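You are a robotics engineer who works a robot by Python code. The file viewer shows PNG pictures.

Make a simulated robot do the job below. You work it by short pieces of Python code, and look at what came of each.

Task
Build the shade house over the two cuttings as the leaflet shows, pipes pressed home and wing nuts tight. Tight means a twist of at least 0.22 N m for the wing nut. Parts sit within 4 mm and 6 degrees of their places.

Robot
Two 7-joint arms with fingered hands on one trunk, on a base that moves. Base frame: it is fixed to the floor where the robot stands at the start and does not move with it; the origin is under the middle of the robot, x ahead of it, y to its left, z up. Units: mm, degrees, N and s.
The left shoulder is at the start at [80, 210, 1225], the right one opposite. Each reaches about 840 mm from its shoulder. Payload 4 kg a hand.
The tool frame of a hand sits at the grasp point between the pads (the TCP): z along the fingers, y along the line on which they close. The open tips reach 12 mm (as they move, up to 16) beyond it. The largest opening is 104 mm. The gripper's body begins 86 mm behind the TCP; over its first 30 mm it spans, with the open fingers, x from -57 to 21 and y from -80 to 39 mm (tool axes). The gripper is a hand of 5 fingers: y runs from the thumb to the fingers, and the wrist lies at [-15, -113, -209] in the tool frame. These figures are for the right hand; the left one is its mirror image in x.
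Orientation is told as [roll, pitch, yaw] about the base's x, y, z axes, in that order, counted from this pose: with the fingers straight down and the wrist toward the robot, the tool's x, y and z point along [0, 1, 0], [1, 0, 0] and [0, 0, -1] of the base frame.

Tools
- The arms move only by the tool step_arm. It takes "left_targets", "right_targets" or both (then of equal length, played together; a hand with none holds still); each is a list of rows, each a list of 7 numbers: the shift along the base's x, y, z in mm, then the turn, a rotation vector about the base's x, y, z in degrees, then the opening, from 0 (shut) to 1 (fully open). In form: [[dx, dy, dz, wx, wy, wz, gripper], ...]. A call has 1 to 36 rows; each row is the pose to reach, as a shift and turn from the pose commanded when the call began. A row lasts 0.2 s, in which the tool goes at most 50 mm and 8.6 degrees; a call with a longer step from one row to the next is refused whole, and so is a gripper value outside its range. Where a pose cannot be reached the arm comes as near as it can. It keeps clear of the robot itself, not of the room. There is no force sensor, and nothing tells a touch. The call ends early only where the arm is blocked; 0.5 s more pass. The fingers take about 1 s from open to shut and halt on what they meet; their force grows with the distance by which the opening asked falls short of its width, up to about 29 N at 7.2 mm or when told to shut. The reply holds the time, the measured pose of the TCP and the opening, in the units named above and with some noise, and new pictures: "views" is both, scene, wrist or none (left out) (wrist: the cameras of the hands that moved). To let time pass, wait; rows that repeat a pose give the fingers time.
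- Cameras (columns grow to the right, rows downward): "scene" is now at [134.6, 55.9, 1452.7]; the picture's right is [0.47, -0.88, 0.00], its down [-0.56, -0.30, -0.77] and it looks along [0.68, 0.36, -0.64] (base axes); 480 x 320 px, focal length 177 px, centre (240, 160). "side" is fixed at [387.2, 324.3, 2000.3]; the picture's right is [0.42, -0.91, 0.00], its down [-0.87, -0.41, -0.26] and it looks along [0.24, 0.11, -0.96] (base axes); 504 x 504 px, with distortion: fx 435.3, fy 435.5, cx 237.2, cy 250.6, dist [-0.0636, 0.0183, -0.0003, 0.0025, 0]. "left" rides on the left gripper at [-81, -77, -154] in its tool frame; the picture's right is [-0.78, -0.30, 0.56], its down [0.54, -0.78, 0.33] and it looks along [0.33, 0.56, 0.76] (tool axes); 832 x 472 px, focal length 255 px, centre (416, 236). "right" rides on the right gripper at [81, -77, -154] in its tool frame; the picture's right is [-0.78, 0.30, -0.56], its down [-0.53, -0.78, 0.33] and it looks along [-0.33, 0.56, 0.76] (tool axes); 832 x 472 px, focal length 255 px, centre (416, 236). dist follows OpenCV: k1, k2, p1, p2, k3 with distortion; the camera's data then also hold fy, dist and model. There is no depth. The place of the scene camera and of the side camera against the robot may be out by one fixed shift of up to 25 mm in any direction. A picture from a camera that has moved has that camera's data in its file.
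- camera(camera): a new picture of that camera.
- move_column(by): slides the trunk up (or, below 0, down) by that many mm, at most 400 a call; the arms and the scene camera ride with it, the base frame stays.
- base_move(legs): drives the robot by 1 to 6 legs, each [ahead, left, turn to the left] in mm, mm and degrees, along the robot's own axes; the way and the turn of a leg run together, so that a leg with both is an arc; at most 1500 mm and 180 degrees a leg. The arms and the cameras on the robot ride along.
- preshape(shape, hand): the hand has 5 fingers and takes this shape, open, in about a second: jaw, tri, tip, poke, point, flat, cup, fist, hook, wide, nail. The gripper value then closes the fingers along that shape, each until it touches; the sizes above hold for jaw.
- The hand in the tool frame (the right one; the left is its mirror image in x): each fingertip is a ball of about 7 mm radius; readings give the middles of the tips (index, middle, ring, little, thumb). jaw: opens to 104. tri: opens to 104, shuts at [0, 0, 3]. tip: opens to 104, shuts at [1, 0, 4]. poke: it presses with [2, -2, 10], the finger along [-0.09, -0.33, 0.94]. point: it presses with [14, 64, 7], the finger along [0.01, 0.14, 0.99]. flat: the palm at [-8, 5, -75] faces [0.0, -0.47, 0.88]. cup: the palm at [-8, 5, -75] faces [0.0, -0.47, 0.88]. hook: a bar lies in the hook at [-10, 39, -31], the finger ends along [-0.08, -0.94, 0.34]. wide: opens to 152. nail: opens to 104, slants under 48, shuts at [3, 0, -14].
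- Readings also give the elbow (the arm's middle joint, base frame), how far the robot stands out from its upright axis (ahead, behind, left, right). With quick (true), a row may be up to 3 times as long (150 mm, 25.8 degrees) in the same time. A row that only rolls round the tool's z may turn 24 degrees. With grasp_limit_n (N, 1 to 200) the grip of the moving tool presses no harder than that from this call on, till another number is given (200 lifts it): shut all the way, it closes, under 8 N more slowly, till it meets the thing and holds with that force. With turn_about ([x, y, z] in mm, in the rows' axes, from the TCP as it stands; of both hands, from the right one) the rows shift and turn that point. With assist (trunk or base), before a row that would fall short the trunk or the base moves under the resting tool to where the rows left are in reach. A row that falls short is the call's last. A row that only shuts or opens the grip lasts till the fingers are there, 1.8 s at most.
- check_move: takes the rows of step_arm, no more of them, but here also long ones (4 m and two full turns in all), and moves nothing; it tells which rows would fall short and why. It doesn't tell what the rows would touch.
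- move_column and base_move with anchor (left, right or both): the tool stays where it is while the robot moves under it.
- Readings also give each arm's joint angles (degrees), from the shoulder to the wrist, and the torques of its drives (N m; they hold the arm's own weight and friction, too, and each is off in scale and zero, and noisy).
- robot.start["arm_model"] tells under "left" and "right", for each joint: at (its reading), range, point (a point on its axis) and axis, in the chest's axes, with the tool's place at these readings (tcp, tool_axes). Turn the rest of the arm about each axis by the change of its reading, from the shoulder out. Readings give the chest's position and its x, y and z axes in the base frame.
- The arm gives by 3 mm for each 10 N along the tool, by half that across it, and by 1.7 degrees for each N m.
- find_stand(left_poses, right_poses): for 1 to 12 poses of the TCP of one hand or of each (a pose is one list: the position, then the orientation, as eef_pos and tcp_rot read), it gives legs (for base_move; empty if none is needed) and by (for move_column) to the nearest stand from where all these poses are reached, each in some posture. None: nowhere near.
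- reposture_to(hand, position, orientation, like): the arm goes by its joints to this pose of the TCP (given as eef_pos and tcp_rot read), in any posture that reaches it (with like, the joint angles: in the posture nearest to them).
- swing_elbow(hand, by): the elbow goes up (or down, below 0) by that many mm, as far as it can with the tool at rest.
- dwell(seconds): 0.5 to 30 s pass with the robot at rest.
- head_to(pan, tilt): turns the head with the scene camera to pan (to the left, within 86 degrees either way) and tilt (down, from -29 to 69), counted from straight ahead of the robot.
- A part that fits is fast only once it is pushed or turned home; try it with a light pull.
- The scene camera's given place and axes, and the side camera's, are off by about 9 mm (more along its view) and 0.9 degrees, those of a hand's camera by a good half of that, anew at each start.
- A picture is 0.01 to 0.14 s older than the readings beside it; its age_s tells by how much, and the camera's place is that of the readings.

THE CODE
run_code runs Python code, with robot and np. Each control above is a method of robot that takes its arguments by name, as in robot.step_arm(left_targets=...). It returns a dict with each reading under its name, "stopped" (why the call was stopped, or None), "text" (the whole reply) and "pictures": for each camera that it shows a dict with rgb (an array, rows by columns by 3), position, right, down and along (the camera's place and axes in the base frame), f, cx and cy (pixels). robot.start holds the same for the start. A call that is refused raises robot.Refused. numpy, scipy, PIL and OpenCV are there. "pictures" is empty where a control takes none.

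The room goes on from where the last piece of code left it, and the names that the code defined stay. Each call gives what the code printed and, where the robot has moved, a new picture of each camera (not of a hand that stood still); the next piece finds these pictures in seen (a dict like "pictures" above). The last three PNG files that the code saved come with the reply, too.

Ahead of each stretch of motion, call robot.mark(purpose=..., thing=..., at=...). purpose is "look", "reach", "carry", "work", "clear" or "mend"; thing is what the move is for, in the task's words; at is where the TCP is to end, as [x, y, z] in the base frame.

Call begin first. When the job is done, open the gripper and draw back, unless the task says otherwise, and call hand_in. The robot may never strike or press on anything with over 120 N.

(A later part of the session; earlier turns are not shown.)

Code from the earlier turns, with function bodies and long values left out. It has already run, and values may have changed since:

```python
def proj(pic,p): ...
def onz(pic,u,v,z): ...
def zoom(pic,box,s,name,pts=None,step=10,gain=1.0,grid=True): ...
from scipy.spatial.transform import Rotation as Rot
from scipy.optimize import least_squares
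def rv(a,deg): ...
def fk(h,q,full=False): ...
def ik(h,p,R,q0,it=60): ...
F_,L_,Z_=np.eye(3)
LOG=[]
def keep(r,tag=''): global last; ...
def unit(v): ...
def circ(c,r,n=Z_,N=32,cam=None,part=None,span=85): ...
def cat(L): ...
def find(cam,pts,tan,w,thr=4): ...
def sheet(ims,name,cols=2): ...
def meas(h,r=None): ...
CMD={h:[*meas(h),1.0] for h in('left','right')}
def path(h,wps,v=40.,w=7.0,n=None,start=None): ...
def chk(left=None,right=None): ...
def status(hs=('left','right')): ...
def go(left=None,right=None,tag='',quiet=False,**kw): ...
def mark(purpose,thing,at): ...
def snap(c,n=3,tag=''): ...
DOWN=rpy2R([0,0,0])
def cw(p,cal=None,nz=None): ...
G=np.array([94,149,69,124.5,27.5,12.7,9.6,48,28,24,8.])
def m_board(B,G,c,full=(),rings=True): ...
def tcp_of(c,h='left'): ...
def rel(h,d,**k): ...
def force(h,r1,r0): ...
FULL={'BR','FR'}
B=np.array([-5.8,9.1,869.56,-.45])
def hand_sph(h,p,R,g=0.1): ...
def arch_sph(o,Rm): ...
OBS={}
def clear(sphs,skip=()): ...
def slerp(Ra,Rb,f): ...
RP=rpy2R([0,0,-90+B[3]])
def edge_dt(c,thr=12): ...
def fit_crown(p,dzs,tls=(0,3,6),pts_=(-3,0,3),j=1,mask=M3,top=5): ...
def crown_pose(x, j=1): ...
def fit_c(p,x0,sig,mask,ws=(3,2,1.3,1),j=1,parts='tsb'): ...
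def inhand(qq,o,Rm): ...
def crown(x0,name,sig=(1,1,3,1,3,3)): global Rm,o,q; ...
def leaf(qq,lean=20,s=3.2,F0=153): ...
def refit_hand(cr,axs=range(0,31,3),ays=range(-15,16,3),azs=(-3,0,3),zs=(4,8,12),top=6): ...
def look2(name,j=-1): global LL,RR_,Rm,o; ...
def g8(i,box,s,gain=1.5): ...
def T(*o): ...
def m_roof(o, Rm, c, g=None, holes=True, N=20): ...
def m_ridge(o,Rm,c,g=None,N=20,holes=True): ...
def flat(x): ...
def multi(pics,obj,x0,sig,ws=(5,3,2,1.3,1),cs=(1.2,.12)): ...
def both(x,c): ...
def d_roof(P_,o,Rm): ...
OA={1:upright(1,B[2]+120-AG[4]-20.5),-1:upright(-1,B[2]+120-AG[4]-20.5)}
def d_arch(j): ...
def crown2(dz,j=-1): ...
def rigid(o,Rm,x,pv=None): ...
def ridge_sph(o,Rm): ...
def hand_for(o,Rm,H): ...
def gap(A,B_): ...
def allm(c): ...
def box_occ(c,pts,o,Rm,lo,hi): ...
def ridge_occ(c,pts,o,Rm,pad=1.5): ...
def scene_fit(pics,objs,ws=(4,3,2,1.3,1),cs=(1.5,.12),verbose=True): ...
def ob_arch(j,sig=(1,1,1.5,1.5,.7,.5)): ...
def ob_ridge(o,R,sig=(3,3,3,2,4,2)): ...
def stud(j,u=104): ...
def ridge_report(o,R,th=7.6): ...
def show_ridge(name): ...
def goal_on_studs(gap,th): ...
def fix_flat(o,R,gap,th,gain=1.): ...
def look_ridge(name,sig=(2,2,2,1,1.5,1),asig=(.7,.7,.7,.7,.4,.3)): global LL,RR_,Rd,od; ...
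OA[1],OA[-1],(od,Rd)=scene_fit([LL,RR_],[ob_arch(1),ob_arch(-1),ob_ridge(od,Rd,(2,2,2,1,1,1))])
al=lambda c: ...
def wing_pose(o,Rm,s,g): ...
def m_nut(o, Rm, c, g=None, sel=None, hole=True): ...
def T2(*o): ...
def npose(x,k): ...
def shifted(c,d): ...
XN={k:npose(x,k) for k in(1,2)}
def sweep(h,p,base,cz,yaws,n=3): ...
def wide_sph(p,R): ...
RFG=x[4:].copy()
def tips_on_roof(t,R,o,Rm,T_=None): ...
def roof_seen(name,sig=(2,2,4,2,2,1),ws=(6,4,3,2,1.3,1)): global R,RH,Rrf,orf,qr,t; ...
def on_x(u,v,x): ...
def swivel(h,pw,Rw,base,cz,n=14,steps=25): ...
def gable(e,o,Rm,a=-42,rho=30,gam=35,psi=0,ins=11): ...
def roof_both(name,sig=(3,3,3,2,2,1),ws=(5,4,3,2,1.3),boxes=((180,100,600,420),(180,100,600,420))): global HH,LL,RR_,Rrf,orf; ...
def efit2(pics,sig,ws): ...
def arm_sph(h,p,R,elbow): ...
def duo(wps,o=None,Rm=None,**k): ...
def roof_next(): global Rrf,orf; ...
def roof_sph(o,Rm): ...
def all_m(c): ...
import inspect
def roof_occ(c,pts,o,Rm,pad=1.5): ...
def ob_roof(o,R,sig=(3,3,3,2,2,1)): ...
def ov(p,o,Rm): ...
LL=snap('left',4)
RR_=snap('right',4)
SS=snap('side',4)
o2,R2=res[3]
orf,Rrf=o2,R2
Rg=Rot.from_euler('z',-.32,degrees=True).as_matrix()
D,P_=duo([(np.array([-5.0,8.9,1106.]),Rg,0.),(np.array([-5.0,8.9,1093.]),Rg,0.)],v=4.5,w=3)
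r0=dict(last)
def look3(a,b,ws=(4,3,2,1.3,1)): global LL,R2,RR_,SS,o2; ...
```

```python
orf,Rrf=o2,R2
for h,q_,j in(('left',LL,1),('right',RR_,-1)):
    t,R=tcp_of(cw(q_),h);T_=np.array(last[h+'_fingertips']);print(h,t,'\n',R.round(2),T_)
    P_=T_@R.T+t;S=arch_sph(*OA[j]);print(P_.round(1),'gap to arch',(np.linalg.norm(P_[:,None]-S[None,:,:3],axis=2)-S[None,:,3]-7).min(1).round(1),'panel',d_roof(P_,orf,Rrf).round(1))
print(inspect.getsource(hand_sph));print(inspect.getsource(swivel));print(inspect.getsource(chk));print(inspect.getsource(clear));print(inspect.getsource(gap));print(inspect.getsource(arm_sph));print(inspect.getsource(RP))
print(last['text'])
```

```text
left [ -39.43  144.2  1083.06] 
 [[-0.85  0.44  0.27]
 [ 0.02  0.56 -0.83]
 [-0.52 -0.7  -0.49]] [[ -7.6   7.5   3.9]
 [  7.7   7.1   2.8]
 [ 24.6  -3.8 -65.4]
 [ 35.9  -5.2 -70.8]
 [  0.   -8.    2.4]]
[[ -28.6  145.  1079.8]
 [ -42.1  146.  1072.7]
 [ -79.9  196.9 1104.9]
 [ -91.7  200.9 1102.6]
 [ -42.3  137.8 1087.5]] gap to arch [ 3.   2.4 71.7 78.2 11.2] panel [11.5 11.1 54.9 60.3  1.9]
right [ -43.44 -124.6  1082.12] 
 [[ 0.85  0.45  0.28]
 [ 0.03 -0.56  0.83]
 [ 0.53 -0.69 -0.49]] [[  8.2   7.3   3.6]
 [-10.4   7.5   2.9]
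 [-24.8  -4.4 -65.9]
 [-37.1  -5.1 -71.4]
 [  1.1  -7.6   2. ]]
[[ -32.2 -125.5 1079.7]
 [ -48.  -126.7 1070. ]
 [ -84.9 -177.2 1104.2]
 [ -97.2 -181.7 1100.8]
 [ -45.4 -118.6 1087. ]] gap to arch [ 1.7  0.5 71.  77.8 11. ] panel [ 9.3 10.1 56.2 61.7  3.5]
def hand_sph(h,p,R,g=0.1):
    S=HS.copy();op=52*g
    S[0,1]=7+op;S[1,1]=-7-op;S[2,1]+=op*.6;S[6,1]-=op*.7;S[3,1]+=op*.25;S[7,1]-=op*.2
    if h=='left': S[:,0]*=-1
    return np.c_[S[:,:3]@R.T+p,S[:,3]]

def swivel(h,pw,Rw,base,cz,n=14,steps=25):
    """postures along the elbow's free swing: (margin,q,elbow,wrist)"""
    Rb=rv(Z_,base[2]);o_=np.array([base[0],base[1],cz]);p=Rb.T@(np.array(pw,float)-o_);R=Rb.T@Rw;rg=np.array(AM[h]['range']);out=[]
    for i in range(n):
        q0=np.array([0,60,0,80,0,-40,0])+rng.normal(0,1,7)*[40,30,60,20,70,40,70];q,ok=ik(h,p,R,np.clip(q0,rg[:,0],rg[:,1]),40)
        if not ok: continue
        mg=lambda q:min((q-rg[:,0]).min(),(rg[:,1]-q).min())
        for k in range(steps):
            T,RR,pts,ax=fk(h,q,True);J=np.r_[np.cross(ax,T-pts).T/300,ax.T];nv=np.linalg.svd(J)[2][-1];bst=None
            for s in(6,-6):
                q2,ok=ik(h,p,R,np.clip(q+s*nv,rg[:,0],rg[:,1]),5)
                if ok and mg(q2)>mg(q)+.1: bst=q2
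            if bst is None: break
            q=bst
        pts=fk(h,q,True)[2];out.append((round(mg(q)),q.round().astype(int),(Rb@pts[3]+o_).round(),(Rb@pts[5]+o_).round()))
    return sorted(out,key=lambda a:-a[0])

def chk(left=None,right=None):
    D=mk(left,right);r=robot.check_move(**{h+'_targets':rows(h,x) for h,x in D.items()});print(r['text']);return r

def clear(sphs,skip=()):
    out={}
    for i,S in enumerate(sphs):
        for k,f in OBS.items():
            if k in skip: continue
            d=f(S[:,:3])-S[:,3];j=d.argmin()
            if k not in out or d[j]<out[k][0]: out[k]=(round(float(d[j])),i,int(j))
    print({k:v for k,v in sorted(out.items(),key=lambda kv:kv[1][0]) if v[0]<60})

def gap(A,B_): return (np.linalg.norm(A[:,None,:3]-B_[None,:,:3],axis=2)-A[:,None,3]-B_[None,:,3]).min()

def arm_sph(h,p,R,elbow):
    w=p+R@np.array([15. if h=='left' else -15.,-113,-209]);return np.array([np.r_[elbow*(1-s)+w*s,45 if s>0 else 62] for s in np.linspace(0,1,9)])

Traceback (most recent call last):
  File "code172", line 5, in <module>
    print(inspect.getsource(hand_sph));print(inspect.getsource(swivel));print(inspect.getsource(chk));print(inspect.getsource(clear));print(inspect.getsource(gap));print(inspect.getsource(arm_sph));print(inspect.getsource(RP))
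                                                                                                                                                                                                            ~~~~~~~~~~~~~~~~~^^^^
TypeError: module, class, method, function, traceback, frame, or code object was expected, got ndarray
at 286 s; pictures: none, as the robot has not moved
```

```python
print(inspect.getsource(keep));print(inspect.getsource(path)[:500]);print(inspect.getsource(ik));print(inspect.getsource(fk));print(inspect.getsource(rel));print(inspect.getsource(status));print(DOWN,XN,list(OBS))
seenT=set()
for p in LOG:
    rd=p.get('rd')
    if not rd: continue
    for h in('left','right'):
        T_=np.array(rd[h+'_fingertips']);k=(h,round(rd[h+'_opening']/2),round(T_[2,2]/20))
        if k in seenT or T_[2,2]>-40: continue
        seenT.add(k);print(h,rd.get('time'),round(rd[h+'_opening'],1),T_[[0,1,4]].tolist(),T_[2].tolist())
print(last['text'])
```

```text
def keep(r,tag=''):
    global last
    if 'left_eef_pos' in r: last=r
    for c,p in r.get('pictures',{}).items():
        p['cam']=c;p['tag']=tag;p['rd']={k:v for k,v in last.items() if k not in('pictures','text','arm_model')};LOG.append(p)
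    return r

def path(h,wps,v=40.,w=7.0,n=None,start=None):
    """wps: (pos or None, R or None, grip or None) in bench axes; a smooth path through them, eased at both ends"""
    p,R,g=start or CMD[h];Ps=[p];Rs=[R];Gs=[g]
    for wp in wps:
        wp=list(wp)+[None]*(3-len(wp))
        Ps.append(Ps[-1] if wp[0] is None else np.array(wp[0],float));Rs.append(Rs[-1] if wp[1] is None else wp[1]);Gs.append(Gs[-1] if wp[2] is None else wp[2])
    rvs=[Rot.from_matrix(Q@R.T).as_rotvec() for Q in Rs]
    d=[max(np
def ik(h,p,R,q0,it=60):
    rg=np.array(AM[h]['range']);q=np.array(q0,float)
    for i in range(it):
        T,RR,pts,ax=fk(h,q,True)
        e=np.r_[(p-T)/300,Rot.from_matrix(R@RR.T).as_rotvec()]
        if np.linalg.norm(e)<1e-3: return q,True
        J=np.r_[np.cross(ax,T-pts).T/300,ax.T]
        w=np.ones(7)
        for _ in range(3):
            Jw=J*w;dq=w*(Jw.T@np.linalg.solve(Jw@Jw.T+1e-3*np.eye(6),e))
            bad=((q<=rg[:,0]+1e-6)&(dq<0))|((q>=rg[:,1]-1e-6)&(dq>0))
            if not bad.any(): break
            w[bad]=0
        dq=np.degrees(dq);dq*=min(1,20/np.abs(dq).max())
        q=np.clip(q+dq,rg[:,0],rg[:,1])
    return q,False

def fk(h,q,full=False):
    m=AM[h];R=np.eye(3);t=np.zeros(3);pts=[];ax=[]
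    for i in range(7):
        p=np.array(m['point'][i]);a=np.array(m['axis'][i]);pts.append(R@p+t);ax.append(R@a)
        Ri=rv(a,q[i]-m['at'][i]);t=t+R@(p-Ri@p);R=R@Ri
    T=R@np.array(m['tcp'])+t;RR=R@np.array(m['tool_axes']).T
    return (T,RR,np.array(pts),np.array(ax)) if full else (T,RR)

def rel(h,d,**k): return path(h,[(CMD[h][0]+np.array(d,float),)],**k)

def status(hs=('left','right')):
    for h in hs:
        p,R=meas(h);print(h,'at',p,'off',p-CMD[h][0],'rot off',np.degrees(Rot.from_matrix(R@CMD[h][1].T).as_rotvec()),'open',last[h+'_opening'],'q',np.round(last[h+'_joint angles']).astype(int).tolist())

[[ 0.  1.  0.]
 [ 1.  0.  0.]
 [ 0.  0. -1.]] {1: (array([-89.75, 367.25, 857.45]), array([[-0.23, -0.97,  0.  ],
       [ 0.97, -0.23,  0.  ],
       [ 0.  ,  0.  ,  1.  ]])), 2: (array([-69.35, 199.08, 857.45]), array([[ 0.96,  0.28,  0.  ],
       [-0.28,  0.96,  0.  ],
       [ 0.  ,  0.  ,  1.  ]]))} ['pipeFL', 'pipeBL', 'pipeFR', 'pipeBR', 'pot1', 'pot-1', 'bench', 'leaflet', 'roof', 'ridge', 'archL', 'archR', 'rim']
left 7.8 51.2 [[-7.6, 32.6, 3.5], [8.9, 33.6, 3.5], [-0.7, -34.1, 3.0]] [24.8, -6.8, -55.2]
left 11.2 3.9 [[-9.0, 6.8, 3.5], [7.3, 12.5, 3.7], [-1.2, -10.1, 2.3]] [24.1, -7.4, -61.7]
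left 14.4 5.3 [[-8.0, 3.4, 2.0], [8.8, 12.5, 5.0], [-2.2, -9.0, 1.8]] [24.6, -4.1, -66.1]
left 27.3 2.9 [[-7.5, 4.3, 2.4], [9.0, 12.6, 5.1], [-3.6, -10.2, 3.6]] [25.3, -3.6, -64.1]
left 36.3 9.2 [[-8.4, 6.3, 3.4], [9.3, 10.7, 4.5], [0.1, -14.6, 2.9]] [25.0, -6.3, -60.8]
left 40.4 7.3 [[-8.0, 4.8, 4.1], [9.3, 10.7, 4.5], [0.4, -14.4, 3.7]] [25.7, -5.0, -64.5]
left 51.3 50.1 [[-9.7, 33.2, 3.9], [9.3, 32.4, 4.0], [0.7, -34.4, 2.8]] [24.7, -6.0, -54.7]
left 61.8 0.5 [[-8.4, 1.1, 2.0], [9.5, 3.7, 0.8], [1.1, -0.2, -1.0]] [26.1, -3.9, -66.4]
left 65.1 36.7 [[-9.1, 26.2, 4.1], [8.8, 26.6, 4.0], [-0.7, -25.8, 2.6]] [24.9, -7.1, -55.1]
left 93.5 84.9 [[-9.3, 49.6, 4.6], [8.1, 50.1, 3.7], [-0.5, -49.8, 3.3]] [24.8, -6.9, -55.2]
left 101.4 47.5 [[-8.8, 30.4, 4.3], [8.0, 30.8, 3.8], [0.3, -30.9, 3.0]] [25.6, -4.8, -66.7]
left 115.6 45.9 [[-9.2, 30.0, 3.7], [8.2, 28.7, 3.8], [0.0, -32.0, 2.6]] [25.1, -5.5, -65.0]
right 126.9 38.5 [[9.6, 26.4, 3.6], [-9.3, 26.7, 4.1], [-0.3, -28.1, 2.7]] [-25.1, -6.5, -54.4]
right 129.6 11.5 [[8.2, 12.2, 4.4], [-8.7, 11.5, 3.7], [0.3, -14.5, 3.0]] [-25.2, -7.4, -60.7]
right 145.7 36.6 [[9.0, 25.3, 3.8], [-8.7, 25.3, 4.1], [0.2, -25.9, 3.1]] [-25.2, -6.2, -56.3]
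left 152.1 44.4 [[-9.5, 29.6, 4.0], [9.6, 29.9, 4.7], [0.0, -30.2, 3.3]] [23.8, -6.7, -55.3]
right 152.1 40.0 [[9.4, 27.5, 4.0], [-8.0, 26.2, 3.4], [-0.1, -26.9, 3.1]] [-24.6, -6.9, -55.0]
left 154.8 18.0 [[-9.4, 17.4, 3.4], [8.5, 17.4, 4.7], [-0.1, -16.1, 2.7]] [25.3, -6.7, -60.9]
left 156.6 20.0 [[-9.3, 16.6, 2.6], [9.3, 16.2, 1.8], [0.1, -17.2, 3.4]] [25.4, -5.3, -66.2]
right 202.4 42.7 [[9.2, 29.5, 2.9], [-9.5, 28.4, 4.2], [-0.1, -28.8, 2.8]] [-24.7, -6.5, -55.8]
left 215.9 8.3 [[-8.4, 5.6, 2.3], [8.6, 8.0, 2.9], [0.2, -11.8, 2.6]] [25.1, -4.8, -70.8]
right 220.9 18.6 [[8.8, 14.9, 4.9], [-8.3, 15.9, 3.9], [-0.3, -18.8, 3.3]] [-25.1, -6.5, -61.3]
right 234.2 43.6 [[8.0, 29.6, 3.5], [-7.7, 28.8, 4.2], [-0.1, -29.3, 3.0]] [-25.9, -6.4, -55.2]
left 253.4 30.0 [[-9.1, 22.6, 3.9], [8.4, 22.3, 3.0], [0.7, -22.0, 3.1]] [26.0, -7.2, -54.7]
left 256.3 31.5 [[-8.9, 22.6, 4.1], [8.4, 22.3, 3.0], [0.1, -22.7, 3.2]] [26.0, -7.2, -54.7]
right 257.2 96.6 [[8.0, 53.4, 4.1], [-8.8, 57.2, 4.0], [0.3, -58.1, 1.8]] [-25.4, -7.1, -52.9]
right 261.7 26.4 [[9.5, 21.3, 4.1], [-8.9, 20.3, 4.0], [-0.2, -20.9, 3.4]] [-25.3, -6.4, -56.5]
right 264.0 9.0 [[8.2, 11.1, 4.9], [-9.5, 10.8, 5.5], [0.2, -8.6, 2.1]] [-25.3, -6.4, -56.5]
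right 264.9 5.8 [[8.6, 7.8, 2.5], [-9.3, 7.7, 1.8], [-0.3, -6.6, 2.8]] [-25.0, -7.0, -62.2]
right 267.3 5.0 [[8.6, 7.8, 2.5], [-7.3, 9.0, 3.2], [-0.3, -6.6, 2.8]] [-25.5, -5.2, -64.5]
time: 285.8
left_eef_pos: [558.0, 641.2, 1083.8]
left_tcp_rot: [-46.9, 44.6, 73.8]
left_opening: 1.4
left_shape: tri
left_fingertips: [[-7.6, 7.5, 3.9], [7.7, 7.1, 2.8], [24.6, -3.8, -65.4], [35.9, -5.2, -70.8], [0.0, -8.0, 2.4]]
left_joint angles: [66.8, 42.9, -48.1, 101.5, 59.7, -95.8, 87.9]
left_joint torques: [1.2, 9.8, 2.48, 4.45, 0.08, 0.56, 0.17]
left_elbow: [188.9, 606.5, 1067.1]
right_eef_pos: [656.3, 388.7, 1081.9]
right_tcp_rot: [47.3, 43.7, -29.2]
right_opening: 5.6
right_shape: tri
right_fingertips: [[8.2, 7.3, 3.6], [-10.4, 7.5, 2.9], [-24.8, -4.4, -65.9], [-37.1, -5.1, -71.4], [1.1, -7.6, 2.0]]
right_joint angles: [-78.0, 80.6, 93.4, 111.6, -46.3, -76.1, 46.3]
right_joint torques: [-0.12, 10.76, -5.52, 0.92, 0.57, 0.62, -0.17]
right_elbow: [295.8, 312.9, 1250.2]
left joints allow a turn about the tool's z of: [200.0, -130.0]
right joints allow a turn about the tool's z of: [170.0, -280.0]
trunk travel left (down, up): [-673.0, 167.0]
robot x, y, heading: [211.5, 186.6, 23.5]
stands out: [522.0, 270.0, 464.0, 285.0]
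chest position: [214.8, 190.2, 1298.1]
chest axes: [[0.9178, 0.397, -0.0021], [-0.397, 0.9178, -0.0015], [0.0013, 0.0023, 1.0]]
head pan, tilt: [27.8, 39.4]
at 286 s; pictures: none, as the robot has not moved
```

```python
def yawR(a): return rv(Z_,a)@DOWN
def release(h,j):
    p,R,g=CMD[h];p1=p-R[:,1]*3+L_*j*1.;
    return [(p1,R,.11),(p1+L_*j*3,R,.11),(p1+L_*j*11,R,.11),(p1+L_*j*24,R,.11)]
PL=release('left',1);PR=release('right',-1)
Rn=yawR(13.6);pre=XN[1][0]+[0,0,10.7+45]-Rn[:,1]*1.4
PL2=path('left',[(PL[-1][0]+[-6,45,0],slerp(PL[-1][1],Rn,.12),.15),(pre+[0,-25,75],slerp(PL[-1][1],Rn,.85),.3),(pre,Rn,.3)],start=list(PL[-1]),v=36,w=7)
PR2=path('right',[(PR[-1][0]+[0,-22,0],None,.11)],start=list(PR[-1]),n=2)
PL=PL+PL2;PR=PR+PR2
print(len(PL),len(PR));chk(left=PL,right=PR)
OBS['roof']=lambda P_:d_roof(P_,orf,Rrf)
clear([hand_sph('left',*x) for x in PL[3:]])
base=(-526.7,-138.3,1.2)
for cz in(1298,1380,1450):
  for j in(1,-1):
    print(cz,j,[(a,(lambda s:s[0][0] if s else None)(swivel('left',stud(j)+[0,0,5],yawR(a),base,cz,n=5,steps=12))) for a in(-135,-110,-90,-45,0,45,90,120,150)])
```

```text
18 6
every row is in reach
left fingertips at the last pose, as now bent (base frame): [[441.0, 822.0, 912.0], [431.0, 835.0, 913.0], [413.0, 842.0, 982.0], [405.0, 851.0, 987.0], [424.0, 819.0, 914.0]]
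right fingertips at the last pose, as now bent (base frame): [[684.0, 348.0, 1082.0], [669.0, 343.0, 1073.0], [654.0, 281.0, 1107.0], [645.0, 273.0, 1103.0], [667.0, 350.0, 1089.0]]
{'roof': (0, 0, 1), 'ridge': (19, 0, 0), 'archL': (24, 0, 1), 'bench': (43, 14, 0)}
1298 1 [(-135, 9), (-110, 22), (-90, 30), (-45, 44), (0, 36), (45, 46), (90, 35), (120, 23), (150, 10)]
1298 -1 [(-135, 22), (-110, 33), (-90, 40), (-45, 45), (0, 36), (45, 34), (90, 23), (120, 5), (150, None)]
1380 1 [(-135, 16), (-110, 29), (-90, 26), (-45, 36), (0, 44), (45, 49), (90, 44), (120, 17), (150, 18)]
1380 -1 [(-135, 25), (-110, 35), (-90, 48), (-45, 54), (0, 37), (45, 35), (90, 28), (120, 11), (150, None)]
1450 1 [(-135, 18), (-110, 30), (-90, 40), (-45, 36), (0, 40), (45, 54), (90, 51), (120, 22), (150, 20)]
1450 -1 [(-135, 28), (-110, 44), (-90, 53), (-45, 59), (0, 42), (45, 37), (90, 26), (120, 13), (150, None)]
at 286 s; pictures: scene, side
```

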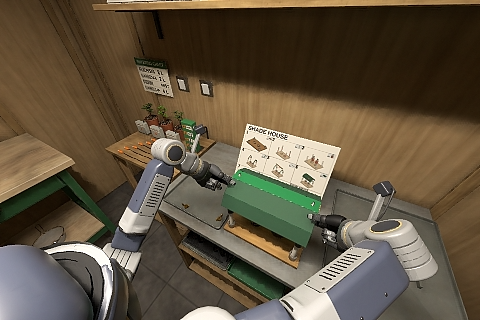

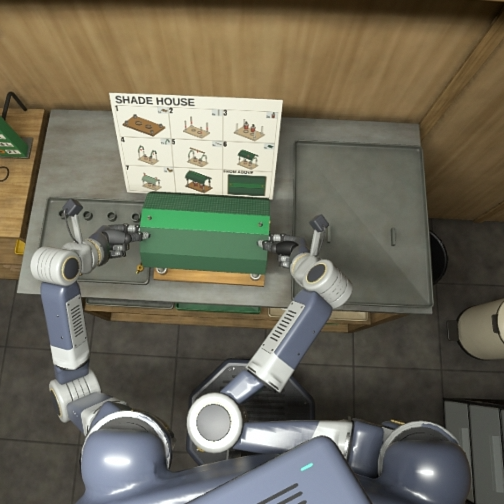

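```python
def release(h,j):
    p,R,g=CMD[h];p1=p-R[:,1]*3+L_*j*1.;
    return [(p1,R,.11),(p1+L_*j*3,R,.11),(p1+L_*j*11,R,.11),(p1+L_*j*24,R,.11),(p1+L_*j*38,R,.11),(p1+L_*j*46,R,.11)]
PL=release('left',1);PR=release('right',-1)
mark('clear','roof',PL[-1][0])
r=go(left=PL,right=PR,tag='roofrel')
orf=orf-[0,0,3]
look3('b1.png','b2.png')
```

```text
left at [ -40.23  193.11 1086.1 ] off [4.01 0.18 2.9 ] rot off [-0.18  0.26 -0.19] open 9.9 q [70, 46, -46, 96, 63, -96, 82]
right at [ -44.7  -169.08 1086.1 ] off [-0.07 -1.23  3.6 ] rot off [-0.37  0.57 -0.15] open 10.7 q [-71, 81, 93, 115, -45, -82, 38]
med 0.21 [[0.1, -0.0, -0.1, -0.2, -0.3, 0.1], [-0.2, 0.2, -0.1, 0.1, 0.0, 0.0], [1.8, 0.7, 1.2, 1.5, -0.2, -1.0], [-2.2, -0.5, 0.7, -0.6, -0.7, 0.0]] [('left', [-0.5, 2.8, 1.3, -0.1, 0.1, 0.1], [59, 71, 8, 1, 130]), ('right', [1.5, 1.0, 0.1, -0.0, -0.2, -0.2], [57, 6, 63, 25, 128]), ('side', [0.3, 1.1, -0.6, 0.0, -0.0, -0.1], [64, 10, 12, 25, 197])]
[  -7.4     8.54 1090.94] [-0.16  0.09 -0.48]
at 287 s; pictures: scene, right, left, side, b1.png, b2.png
```

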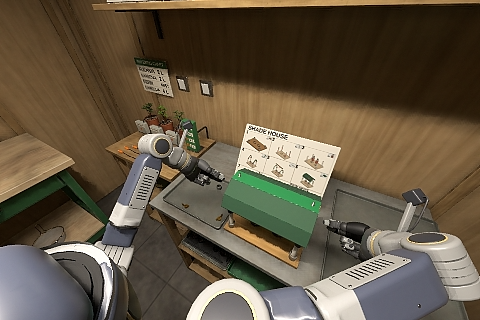

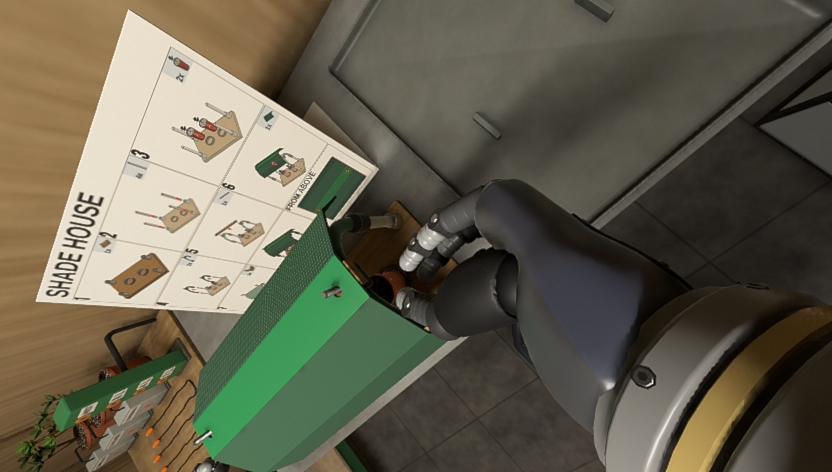

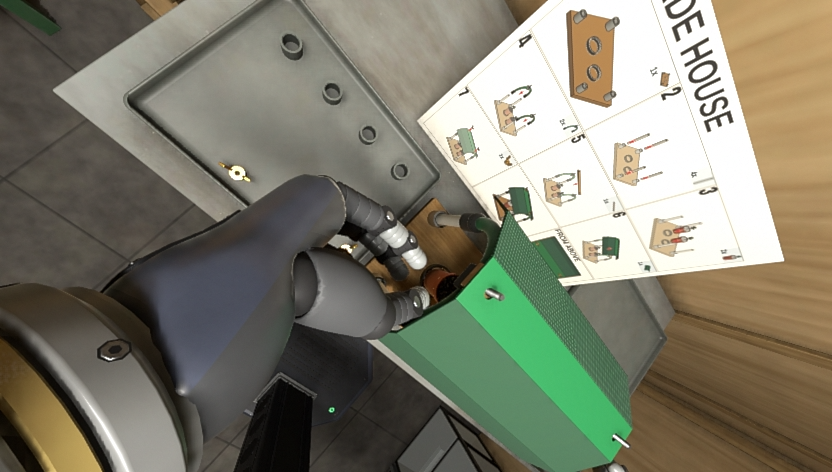

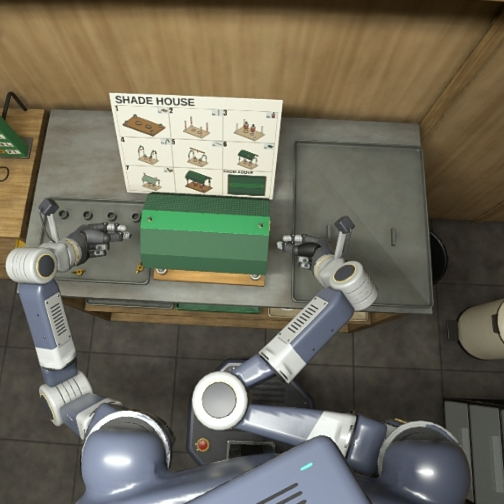

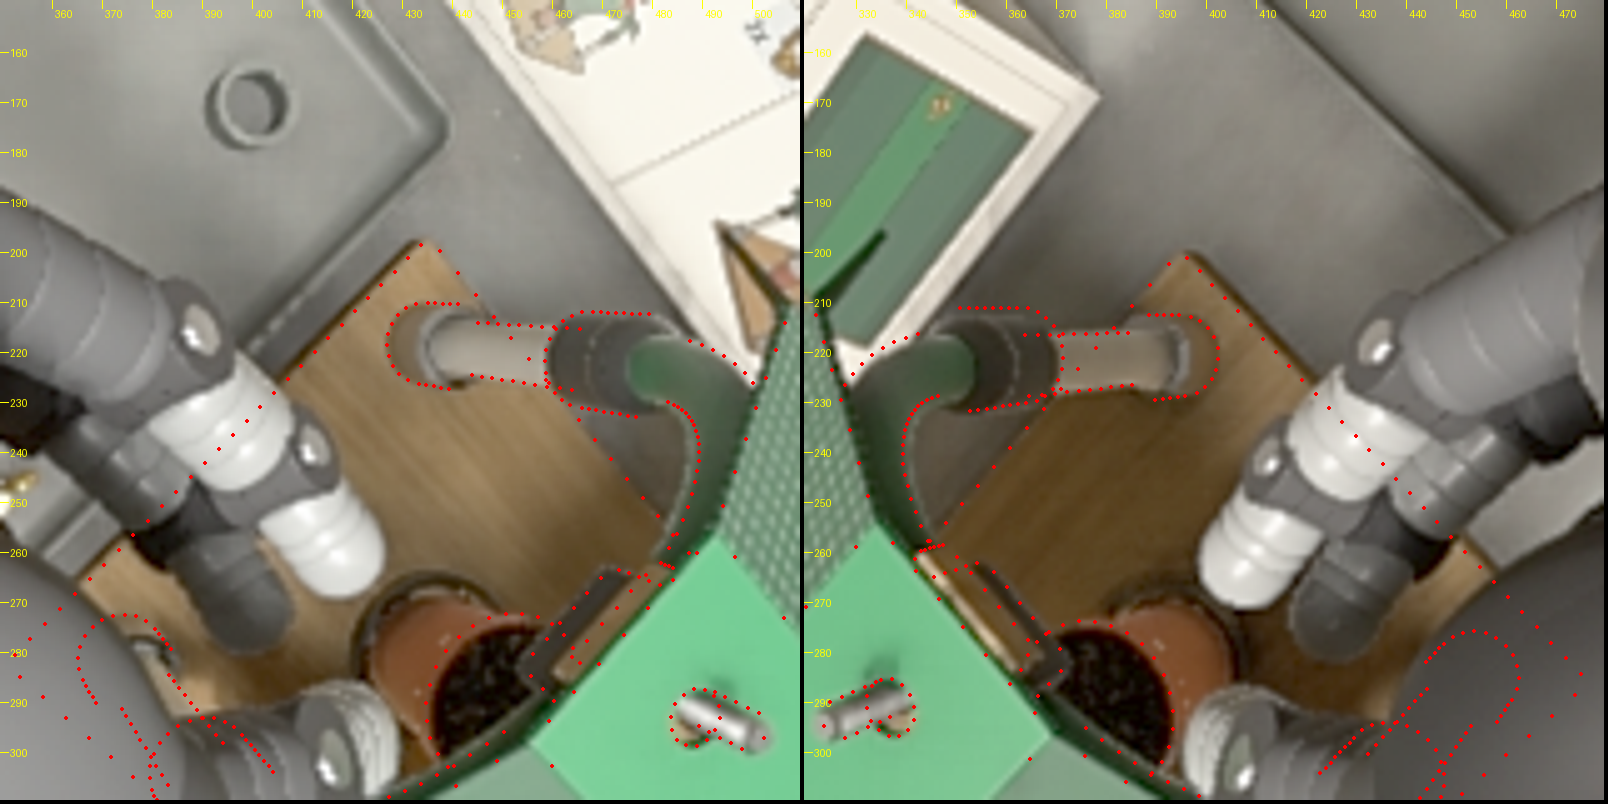

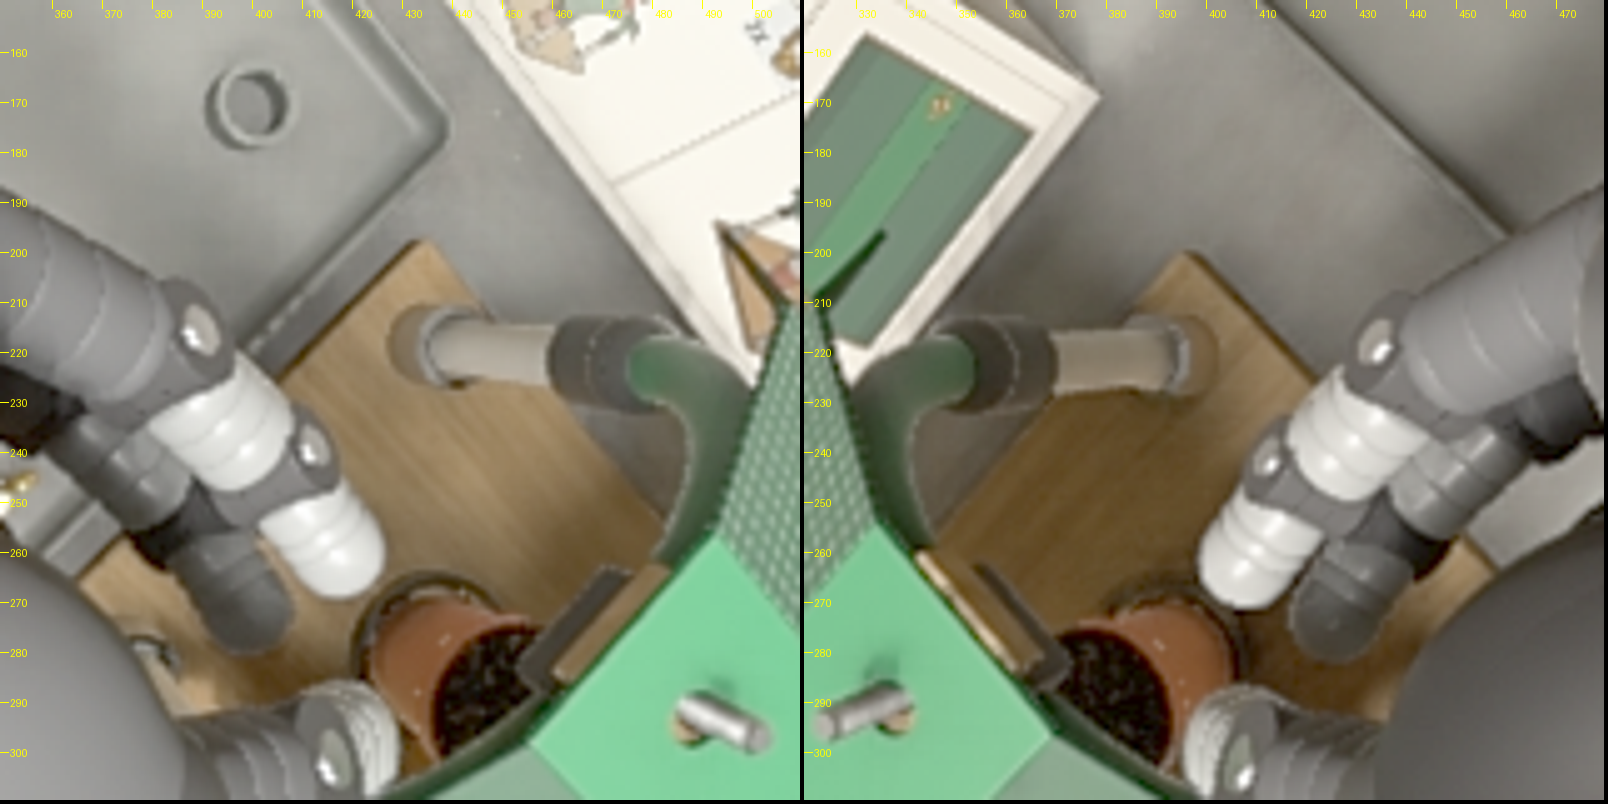

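```python
orf,Rrf=o2,R2
LL=snap('left',12);RR_=snap('right',12)
res=scene_fit([LL,RR_,SS],[ob_arch(1,(.5,.5,.3,.5,.3,.2)),ob_arch(-1,(.5,.5,.3,.5,.3,.2)),ob_roof(orf,Rrf)],ws=(3,2,1.3,1,1))
print(res[2][0],[res[i][0]+res[i][1]@[0,0,104] for i in(0,1)])
KEEP2=[LL,RR_,SS]
ims=[]
for p in(LL,RR_):
    c=cw(p)
    for j in(1,-1):
        u=proj(c,np.array([stud(j)-[0,0,7]]))[0];ims.append(zoom(c,(u[0]-17,u[1]-14,u[0]+17,u[1]+14),22,None,step=4,gain=1.3,pts=proj(c,np.array([stud(j),stud(j)-[0,0,13.2]]))))
sheet(ims,'a1.png')
```

```text
med 0.19 [[-0.3, -0.3, -0.1, 0.1, -0.9, -0.1], [0.1, 1.0, 0.0, 0.1, 0.2, 0.1], [0.4, 0.1, 1.2, 0.1, 0.1, -0.0]] [('left', [0.7, 2.3, 0.2, -0.2, -0.1, 0.0], [59, 66, 8, 146]), ('right', [0.8, 0.5, -1.2, -0.1, -0.1, -0.1], [58, 6, 71, 148]), ('side', [-0.2, -0.3, -2.5, -0.0, -0.0, -0.1], [64, 10, 10, 209])]
[  -6.97    8.69 1092.17] [array([  -6.27,  132.53, 1104.03]), array([  -6.03, -115.06, 1104.3 ])]
at 287 s; pictures: a1.png
```

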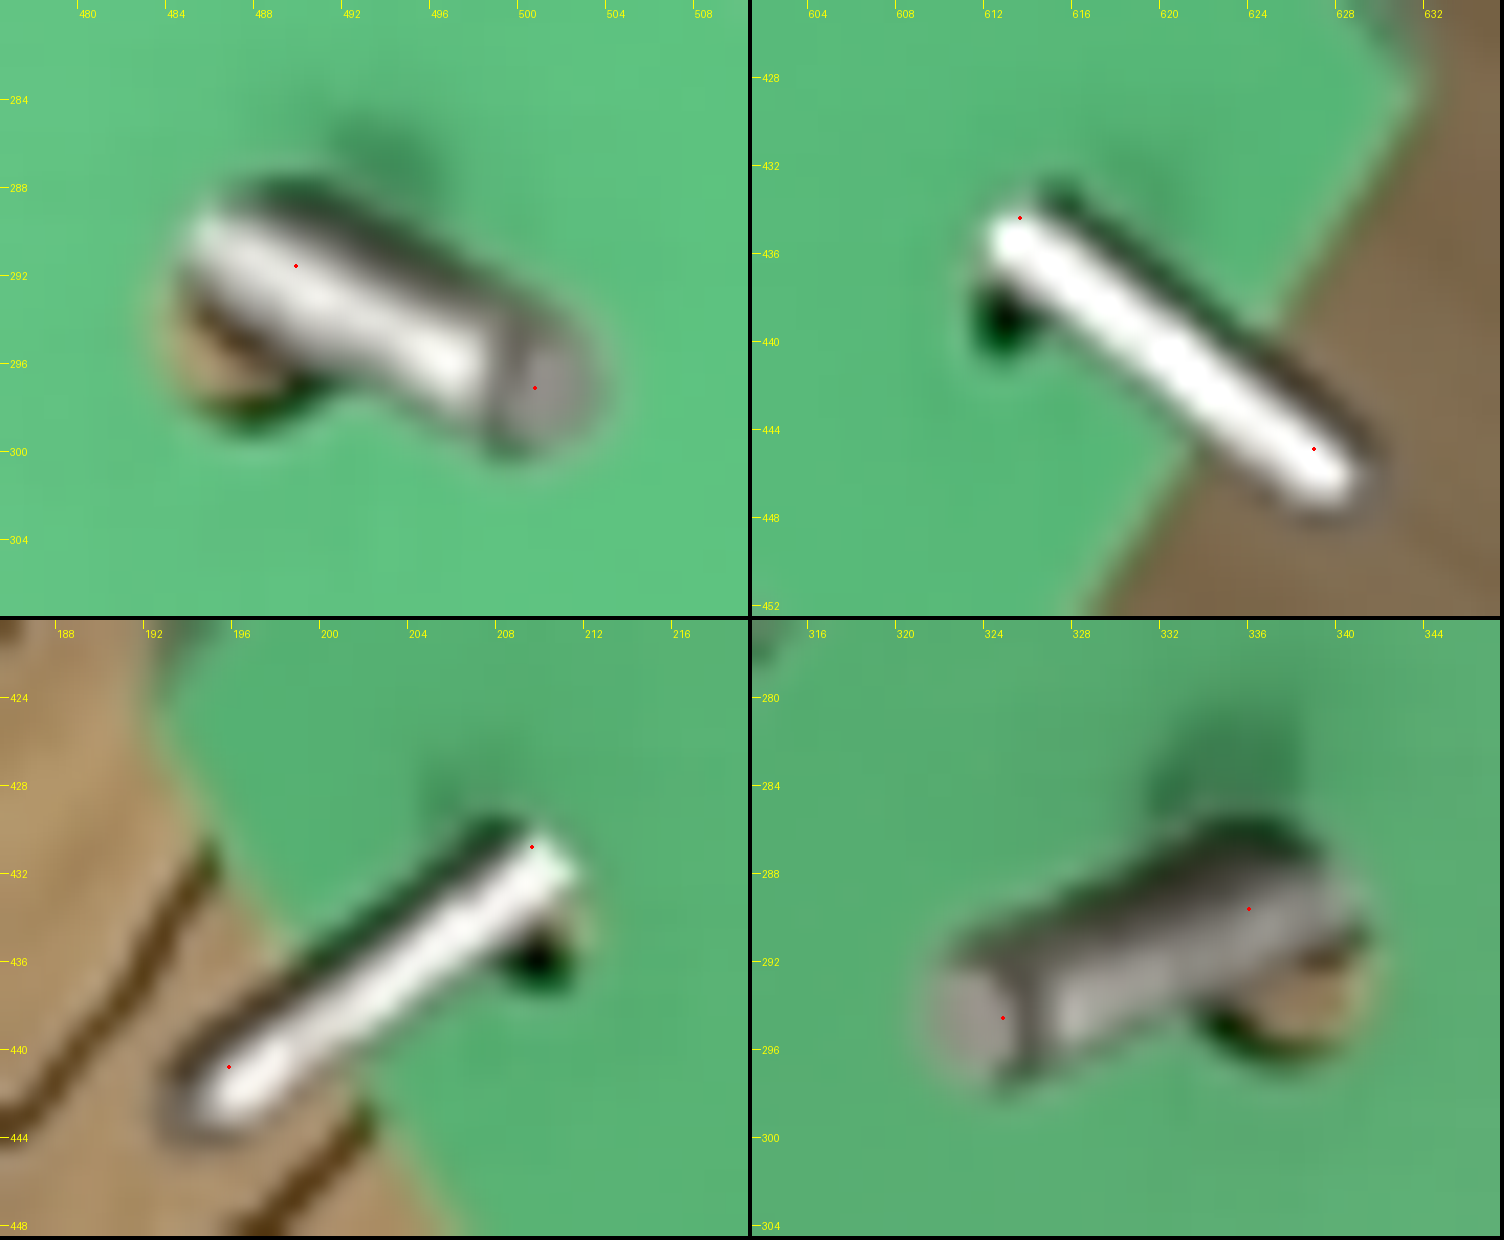

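```python
cl,cr=cw(LL),cw(RR_)
def tri2(obs):
    f=lambda X:np.concatenate([proj(c,X[None])[0]-np.array(u) for c,u in obs]);s=least_squares(f,np.array([0,0,1100.]));return s.x,s.fun
for a,b in(((501.3,297.2),(194.2,442.7)),((628.8,446.9),(323.6,294.8))): print(tri2([(cl,a),(cr,b)]))
for a,b in(((488.6,293.4),(209.6,433.2)),((613.8,436.8),(336.5,291.2))): print('hole',tri2([(cl,a),(cr,b)]))
```

```text
(array([  -4.31,  134.  , 1105.58]), array([-0.09,  0.07, -0.12, -0.11]))
(array([  -6.62, -116.42, 1106.02]), array([ 0.26, -0.22,  0.18,  0.16]))
hole (array([  -6.07,  133.64, 1091.75]), array([ 0.01, -0.01,  0.02,  0.02]))
hole (array([  -8.13, -116.16, 1092.15]), array([ 0.22, -0.19,  0.16,  0.14]))
at 287 s; pictures: none, as the robot has not moved
```

```python
orf,Rrf=res[2]
ST={1:np.array([-4.3,134.0,1105.6]),-1:np.array([-6.6,-116.4,1106.0])}
Rn=yawR(13.6);pre=XN[1][0]+[0,0,10.7+35]-Rn[:,1]*1.4
p,R,g=CMD['left']
PL=path('left',[(p+[-6,40,-4],slerp(R,Rn,.14),.15),(pre+[2,-22,70],slerp(R,Rn,.85),.3),(pre,Rn,.3)],v=36,w=7)
PL=PL+[PL[-1]]
print(len(PL));clear([hand_sph('left',*x) for x in PL])
mark('reach','wing nut',pre)
r=go(left=PL,tag='pre n1')
LL=snap('left',6);c=cw(LL)
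zoom(c,(340,190,500,350),6,'b1.png',pts=proj(c,m_nut(*XN[1],c)[0]),gain=1.2)
```

```text
15
{'roof': (32, 0, 1), 'bench': (33, 13, 0), 'ridge': (42, 0, 1), 'archL': (51, 0, 1)}
left at [-87.99 364.98 906.2 ] off [ 3.13 -1.93  3.05] rot off [0.   0.41 0.4 ] open 28.8 q [92, 40, -71, 84, 42, -61, -8]
at 291 s; pictures: scene, left, side, b1.png
```

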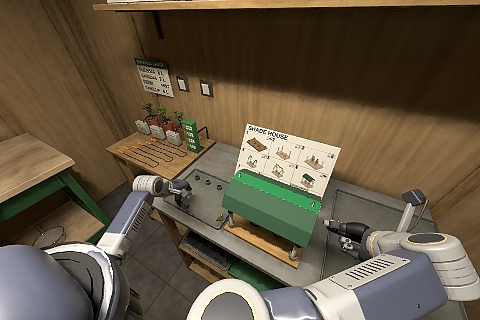

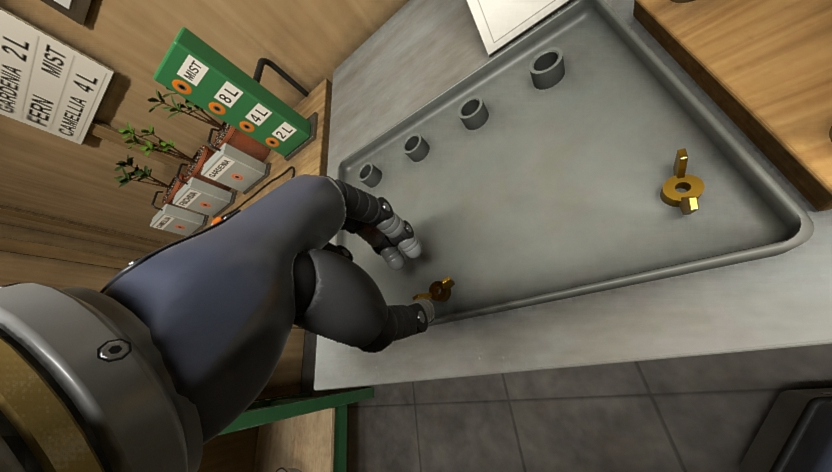

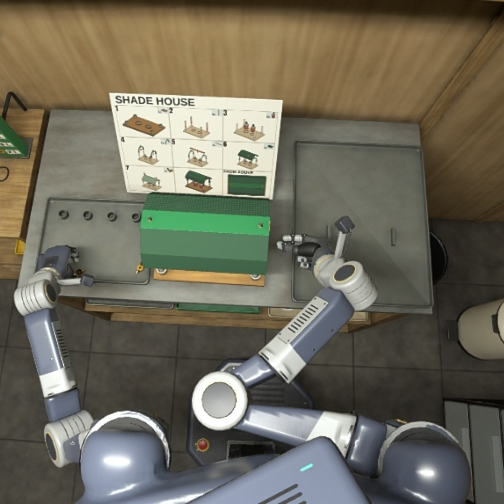

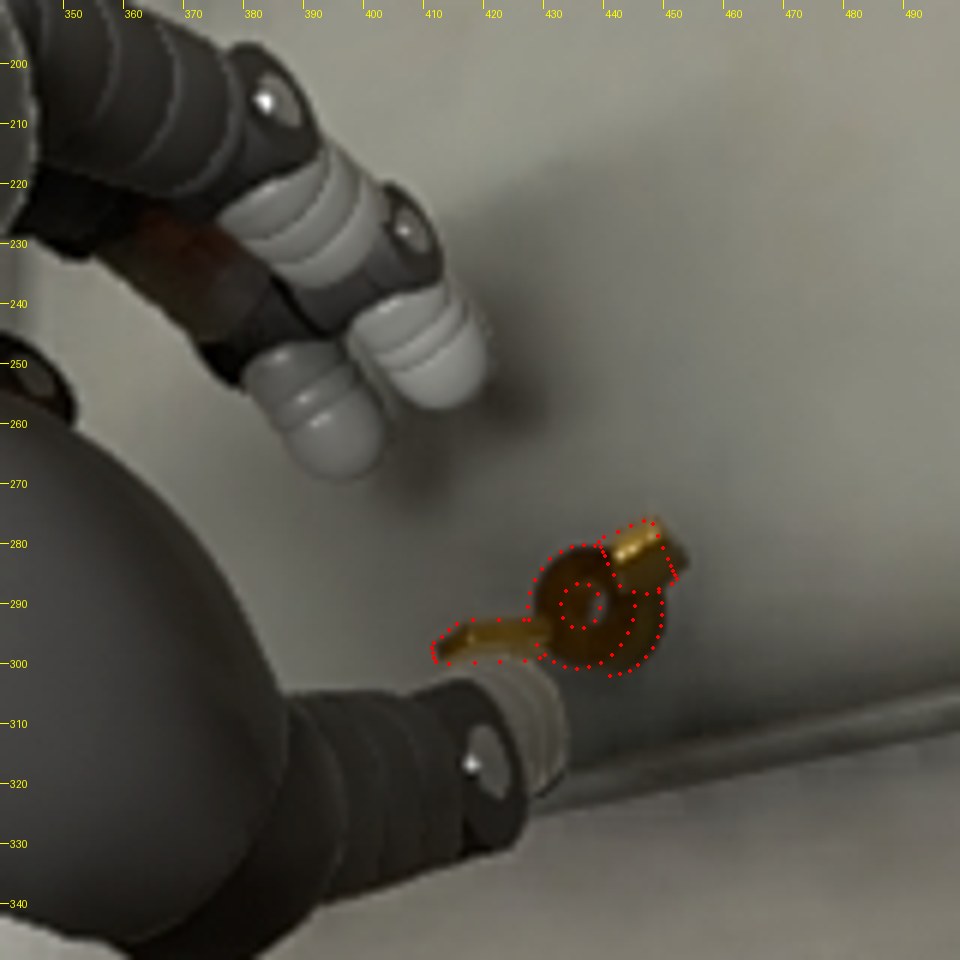

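```python
def reg_to(p,model,ws=(3,2,1.3,1),sig=(1.2,1.2,1.2,.12,.12,.12),thr=3):
    x=np.zeros(6)
    for w in ws:
        c=cw(p,nz=x);pts,tan=model(c);e,n,ok=find(c,pts,tan,w,thr)
        f=lambda x:np.r_[(((proj(cw(p,nz=x),pts[ok])-e[ok])*n[ok]).sum(1))/.6,x/np.array(sig)]
        s=least_squares(f,x,loss='soft_l1',f_scale=.6);x=s.x
    p['nz']=x;print('reg',p['cam'],x,'n',ok.sum(),'med %.2f'%(np.median(np.abs(s.fun[:-6]))*.6));return cw(p)
c=reg_to(LL,lambda c:cat([m_nut(*XN[1],c),m_nut(*XN[2],c),m_board(B,G,c,FULL,False)]))
t,R=tcp_of(c);print('tcp',t,'cmd',CMD['left'][0],'rot',np.degrees(Rot.from_matrix(R@Rn.T).as_rotvec()))
for uv in((440,320),(480,311),(600,287),(700,267)): print(onz(c,*uv,873),onz(c,*uv,865))
T_=np.array(last['left_fingertips']);print(T_, T_@R.T+t)
S=np.array([[-8.8,22.4,3.8],[8.6,22.4,3.7],[.1,-22.4,3.0]])@R.T+t
pts=np.concatenate([circ(s,7,unit(c['position']-s),N=24)[0] for s in S])
sheet([zoom(c,(370,220,480,340),7,None,pts=proj(c,np.r_[pts,m_nut(*XN[1],c)[0]]),gain=1.6),zoom(c,(640,135,730,225),9,None,pts=proj(c,m_nut(*XN[2],c)[0]),gain=1.2)],'a1.png')
zoom(c,(640,135,730,225),12,'a2.png',gain=1.2)
```

```text
reg left [-0.15 -1.83 -0.89 -0.39 -0.02  0.48] n 140 med 0.21
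tcp [-87.35 365.56 907.12] cmd [-91.11 366.92 903.15] rot [0.25 0.78 0.24]
[-114.67  364.7   873.  ] [-113.46  368.93  865.  ]
[-114.31  331.63  873.  ] [-113.08  334.42  865.  ]
[-115.14  257.57  873.  ] [-113.94  257.12  865.  ]
[-115.62  214.24  873.  ] [-114.44  211.89  865.  ]
[[ -8.8  23.3   3.3]
 [  9.   22.    4. ]
 [ 24.5  -7.  -55.3]
 [ 36.5  -9.1 -62.1]
 [  0.  -23.3   3.2]] [[ -62.67  362.61  903.48]
 [ -68.19  379.58  902.92]
 [ -99.25  387.44  962.68]
 [-104.07  398.56  969.6 ]
 [-110.01  360.    904.21]]
at 291 s; pictures: a1.png, a2.png
```

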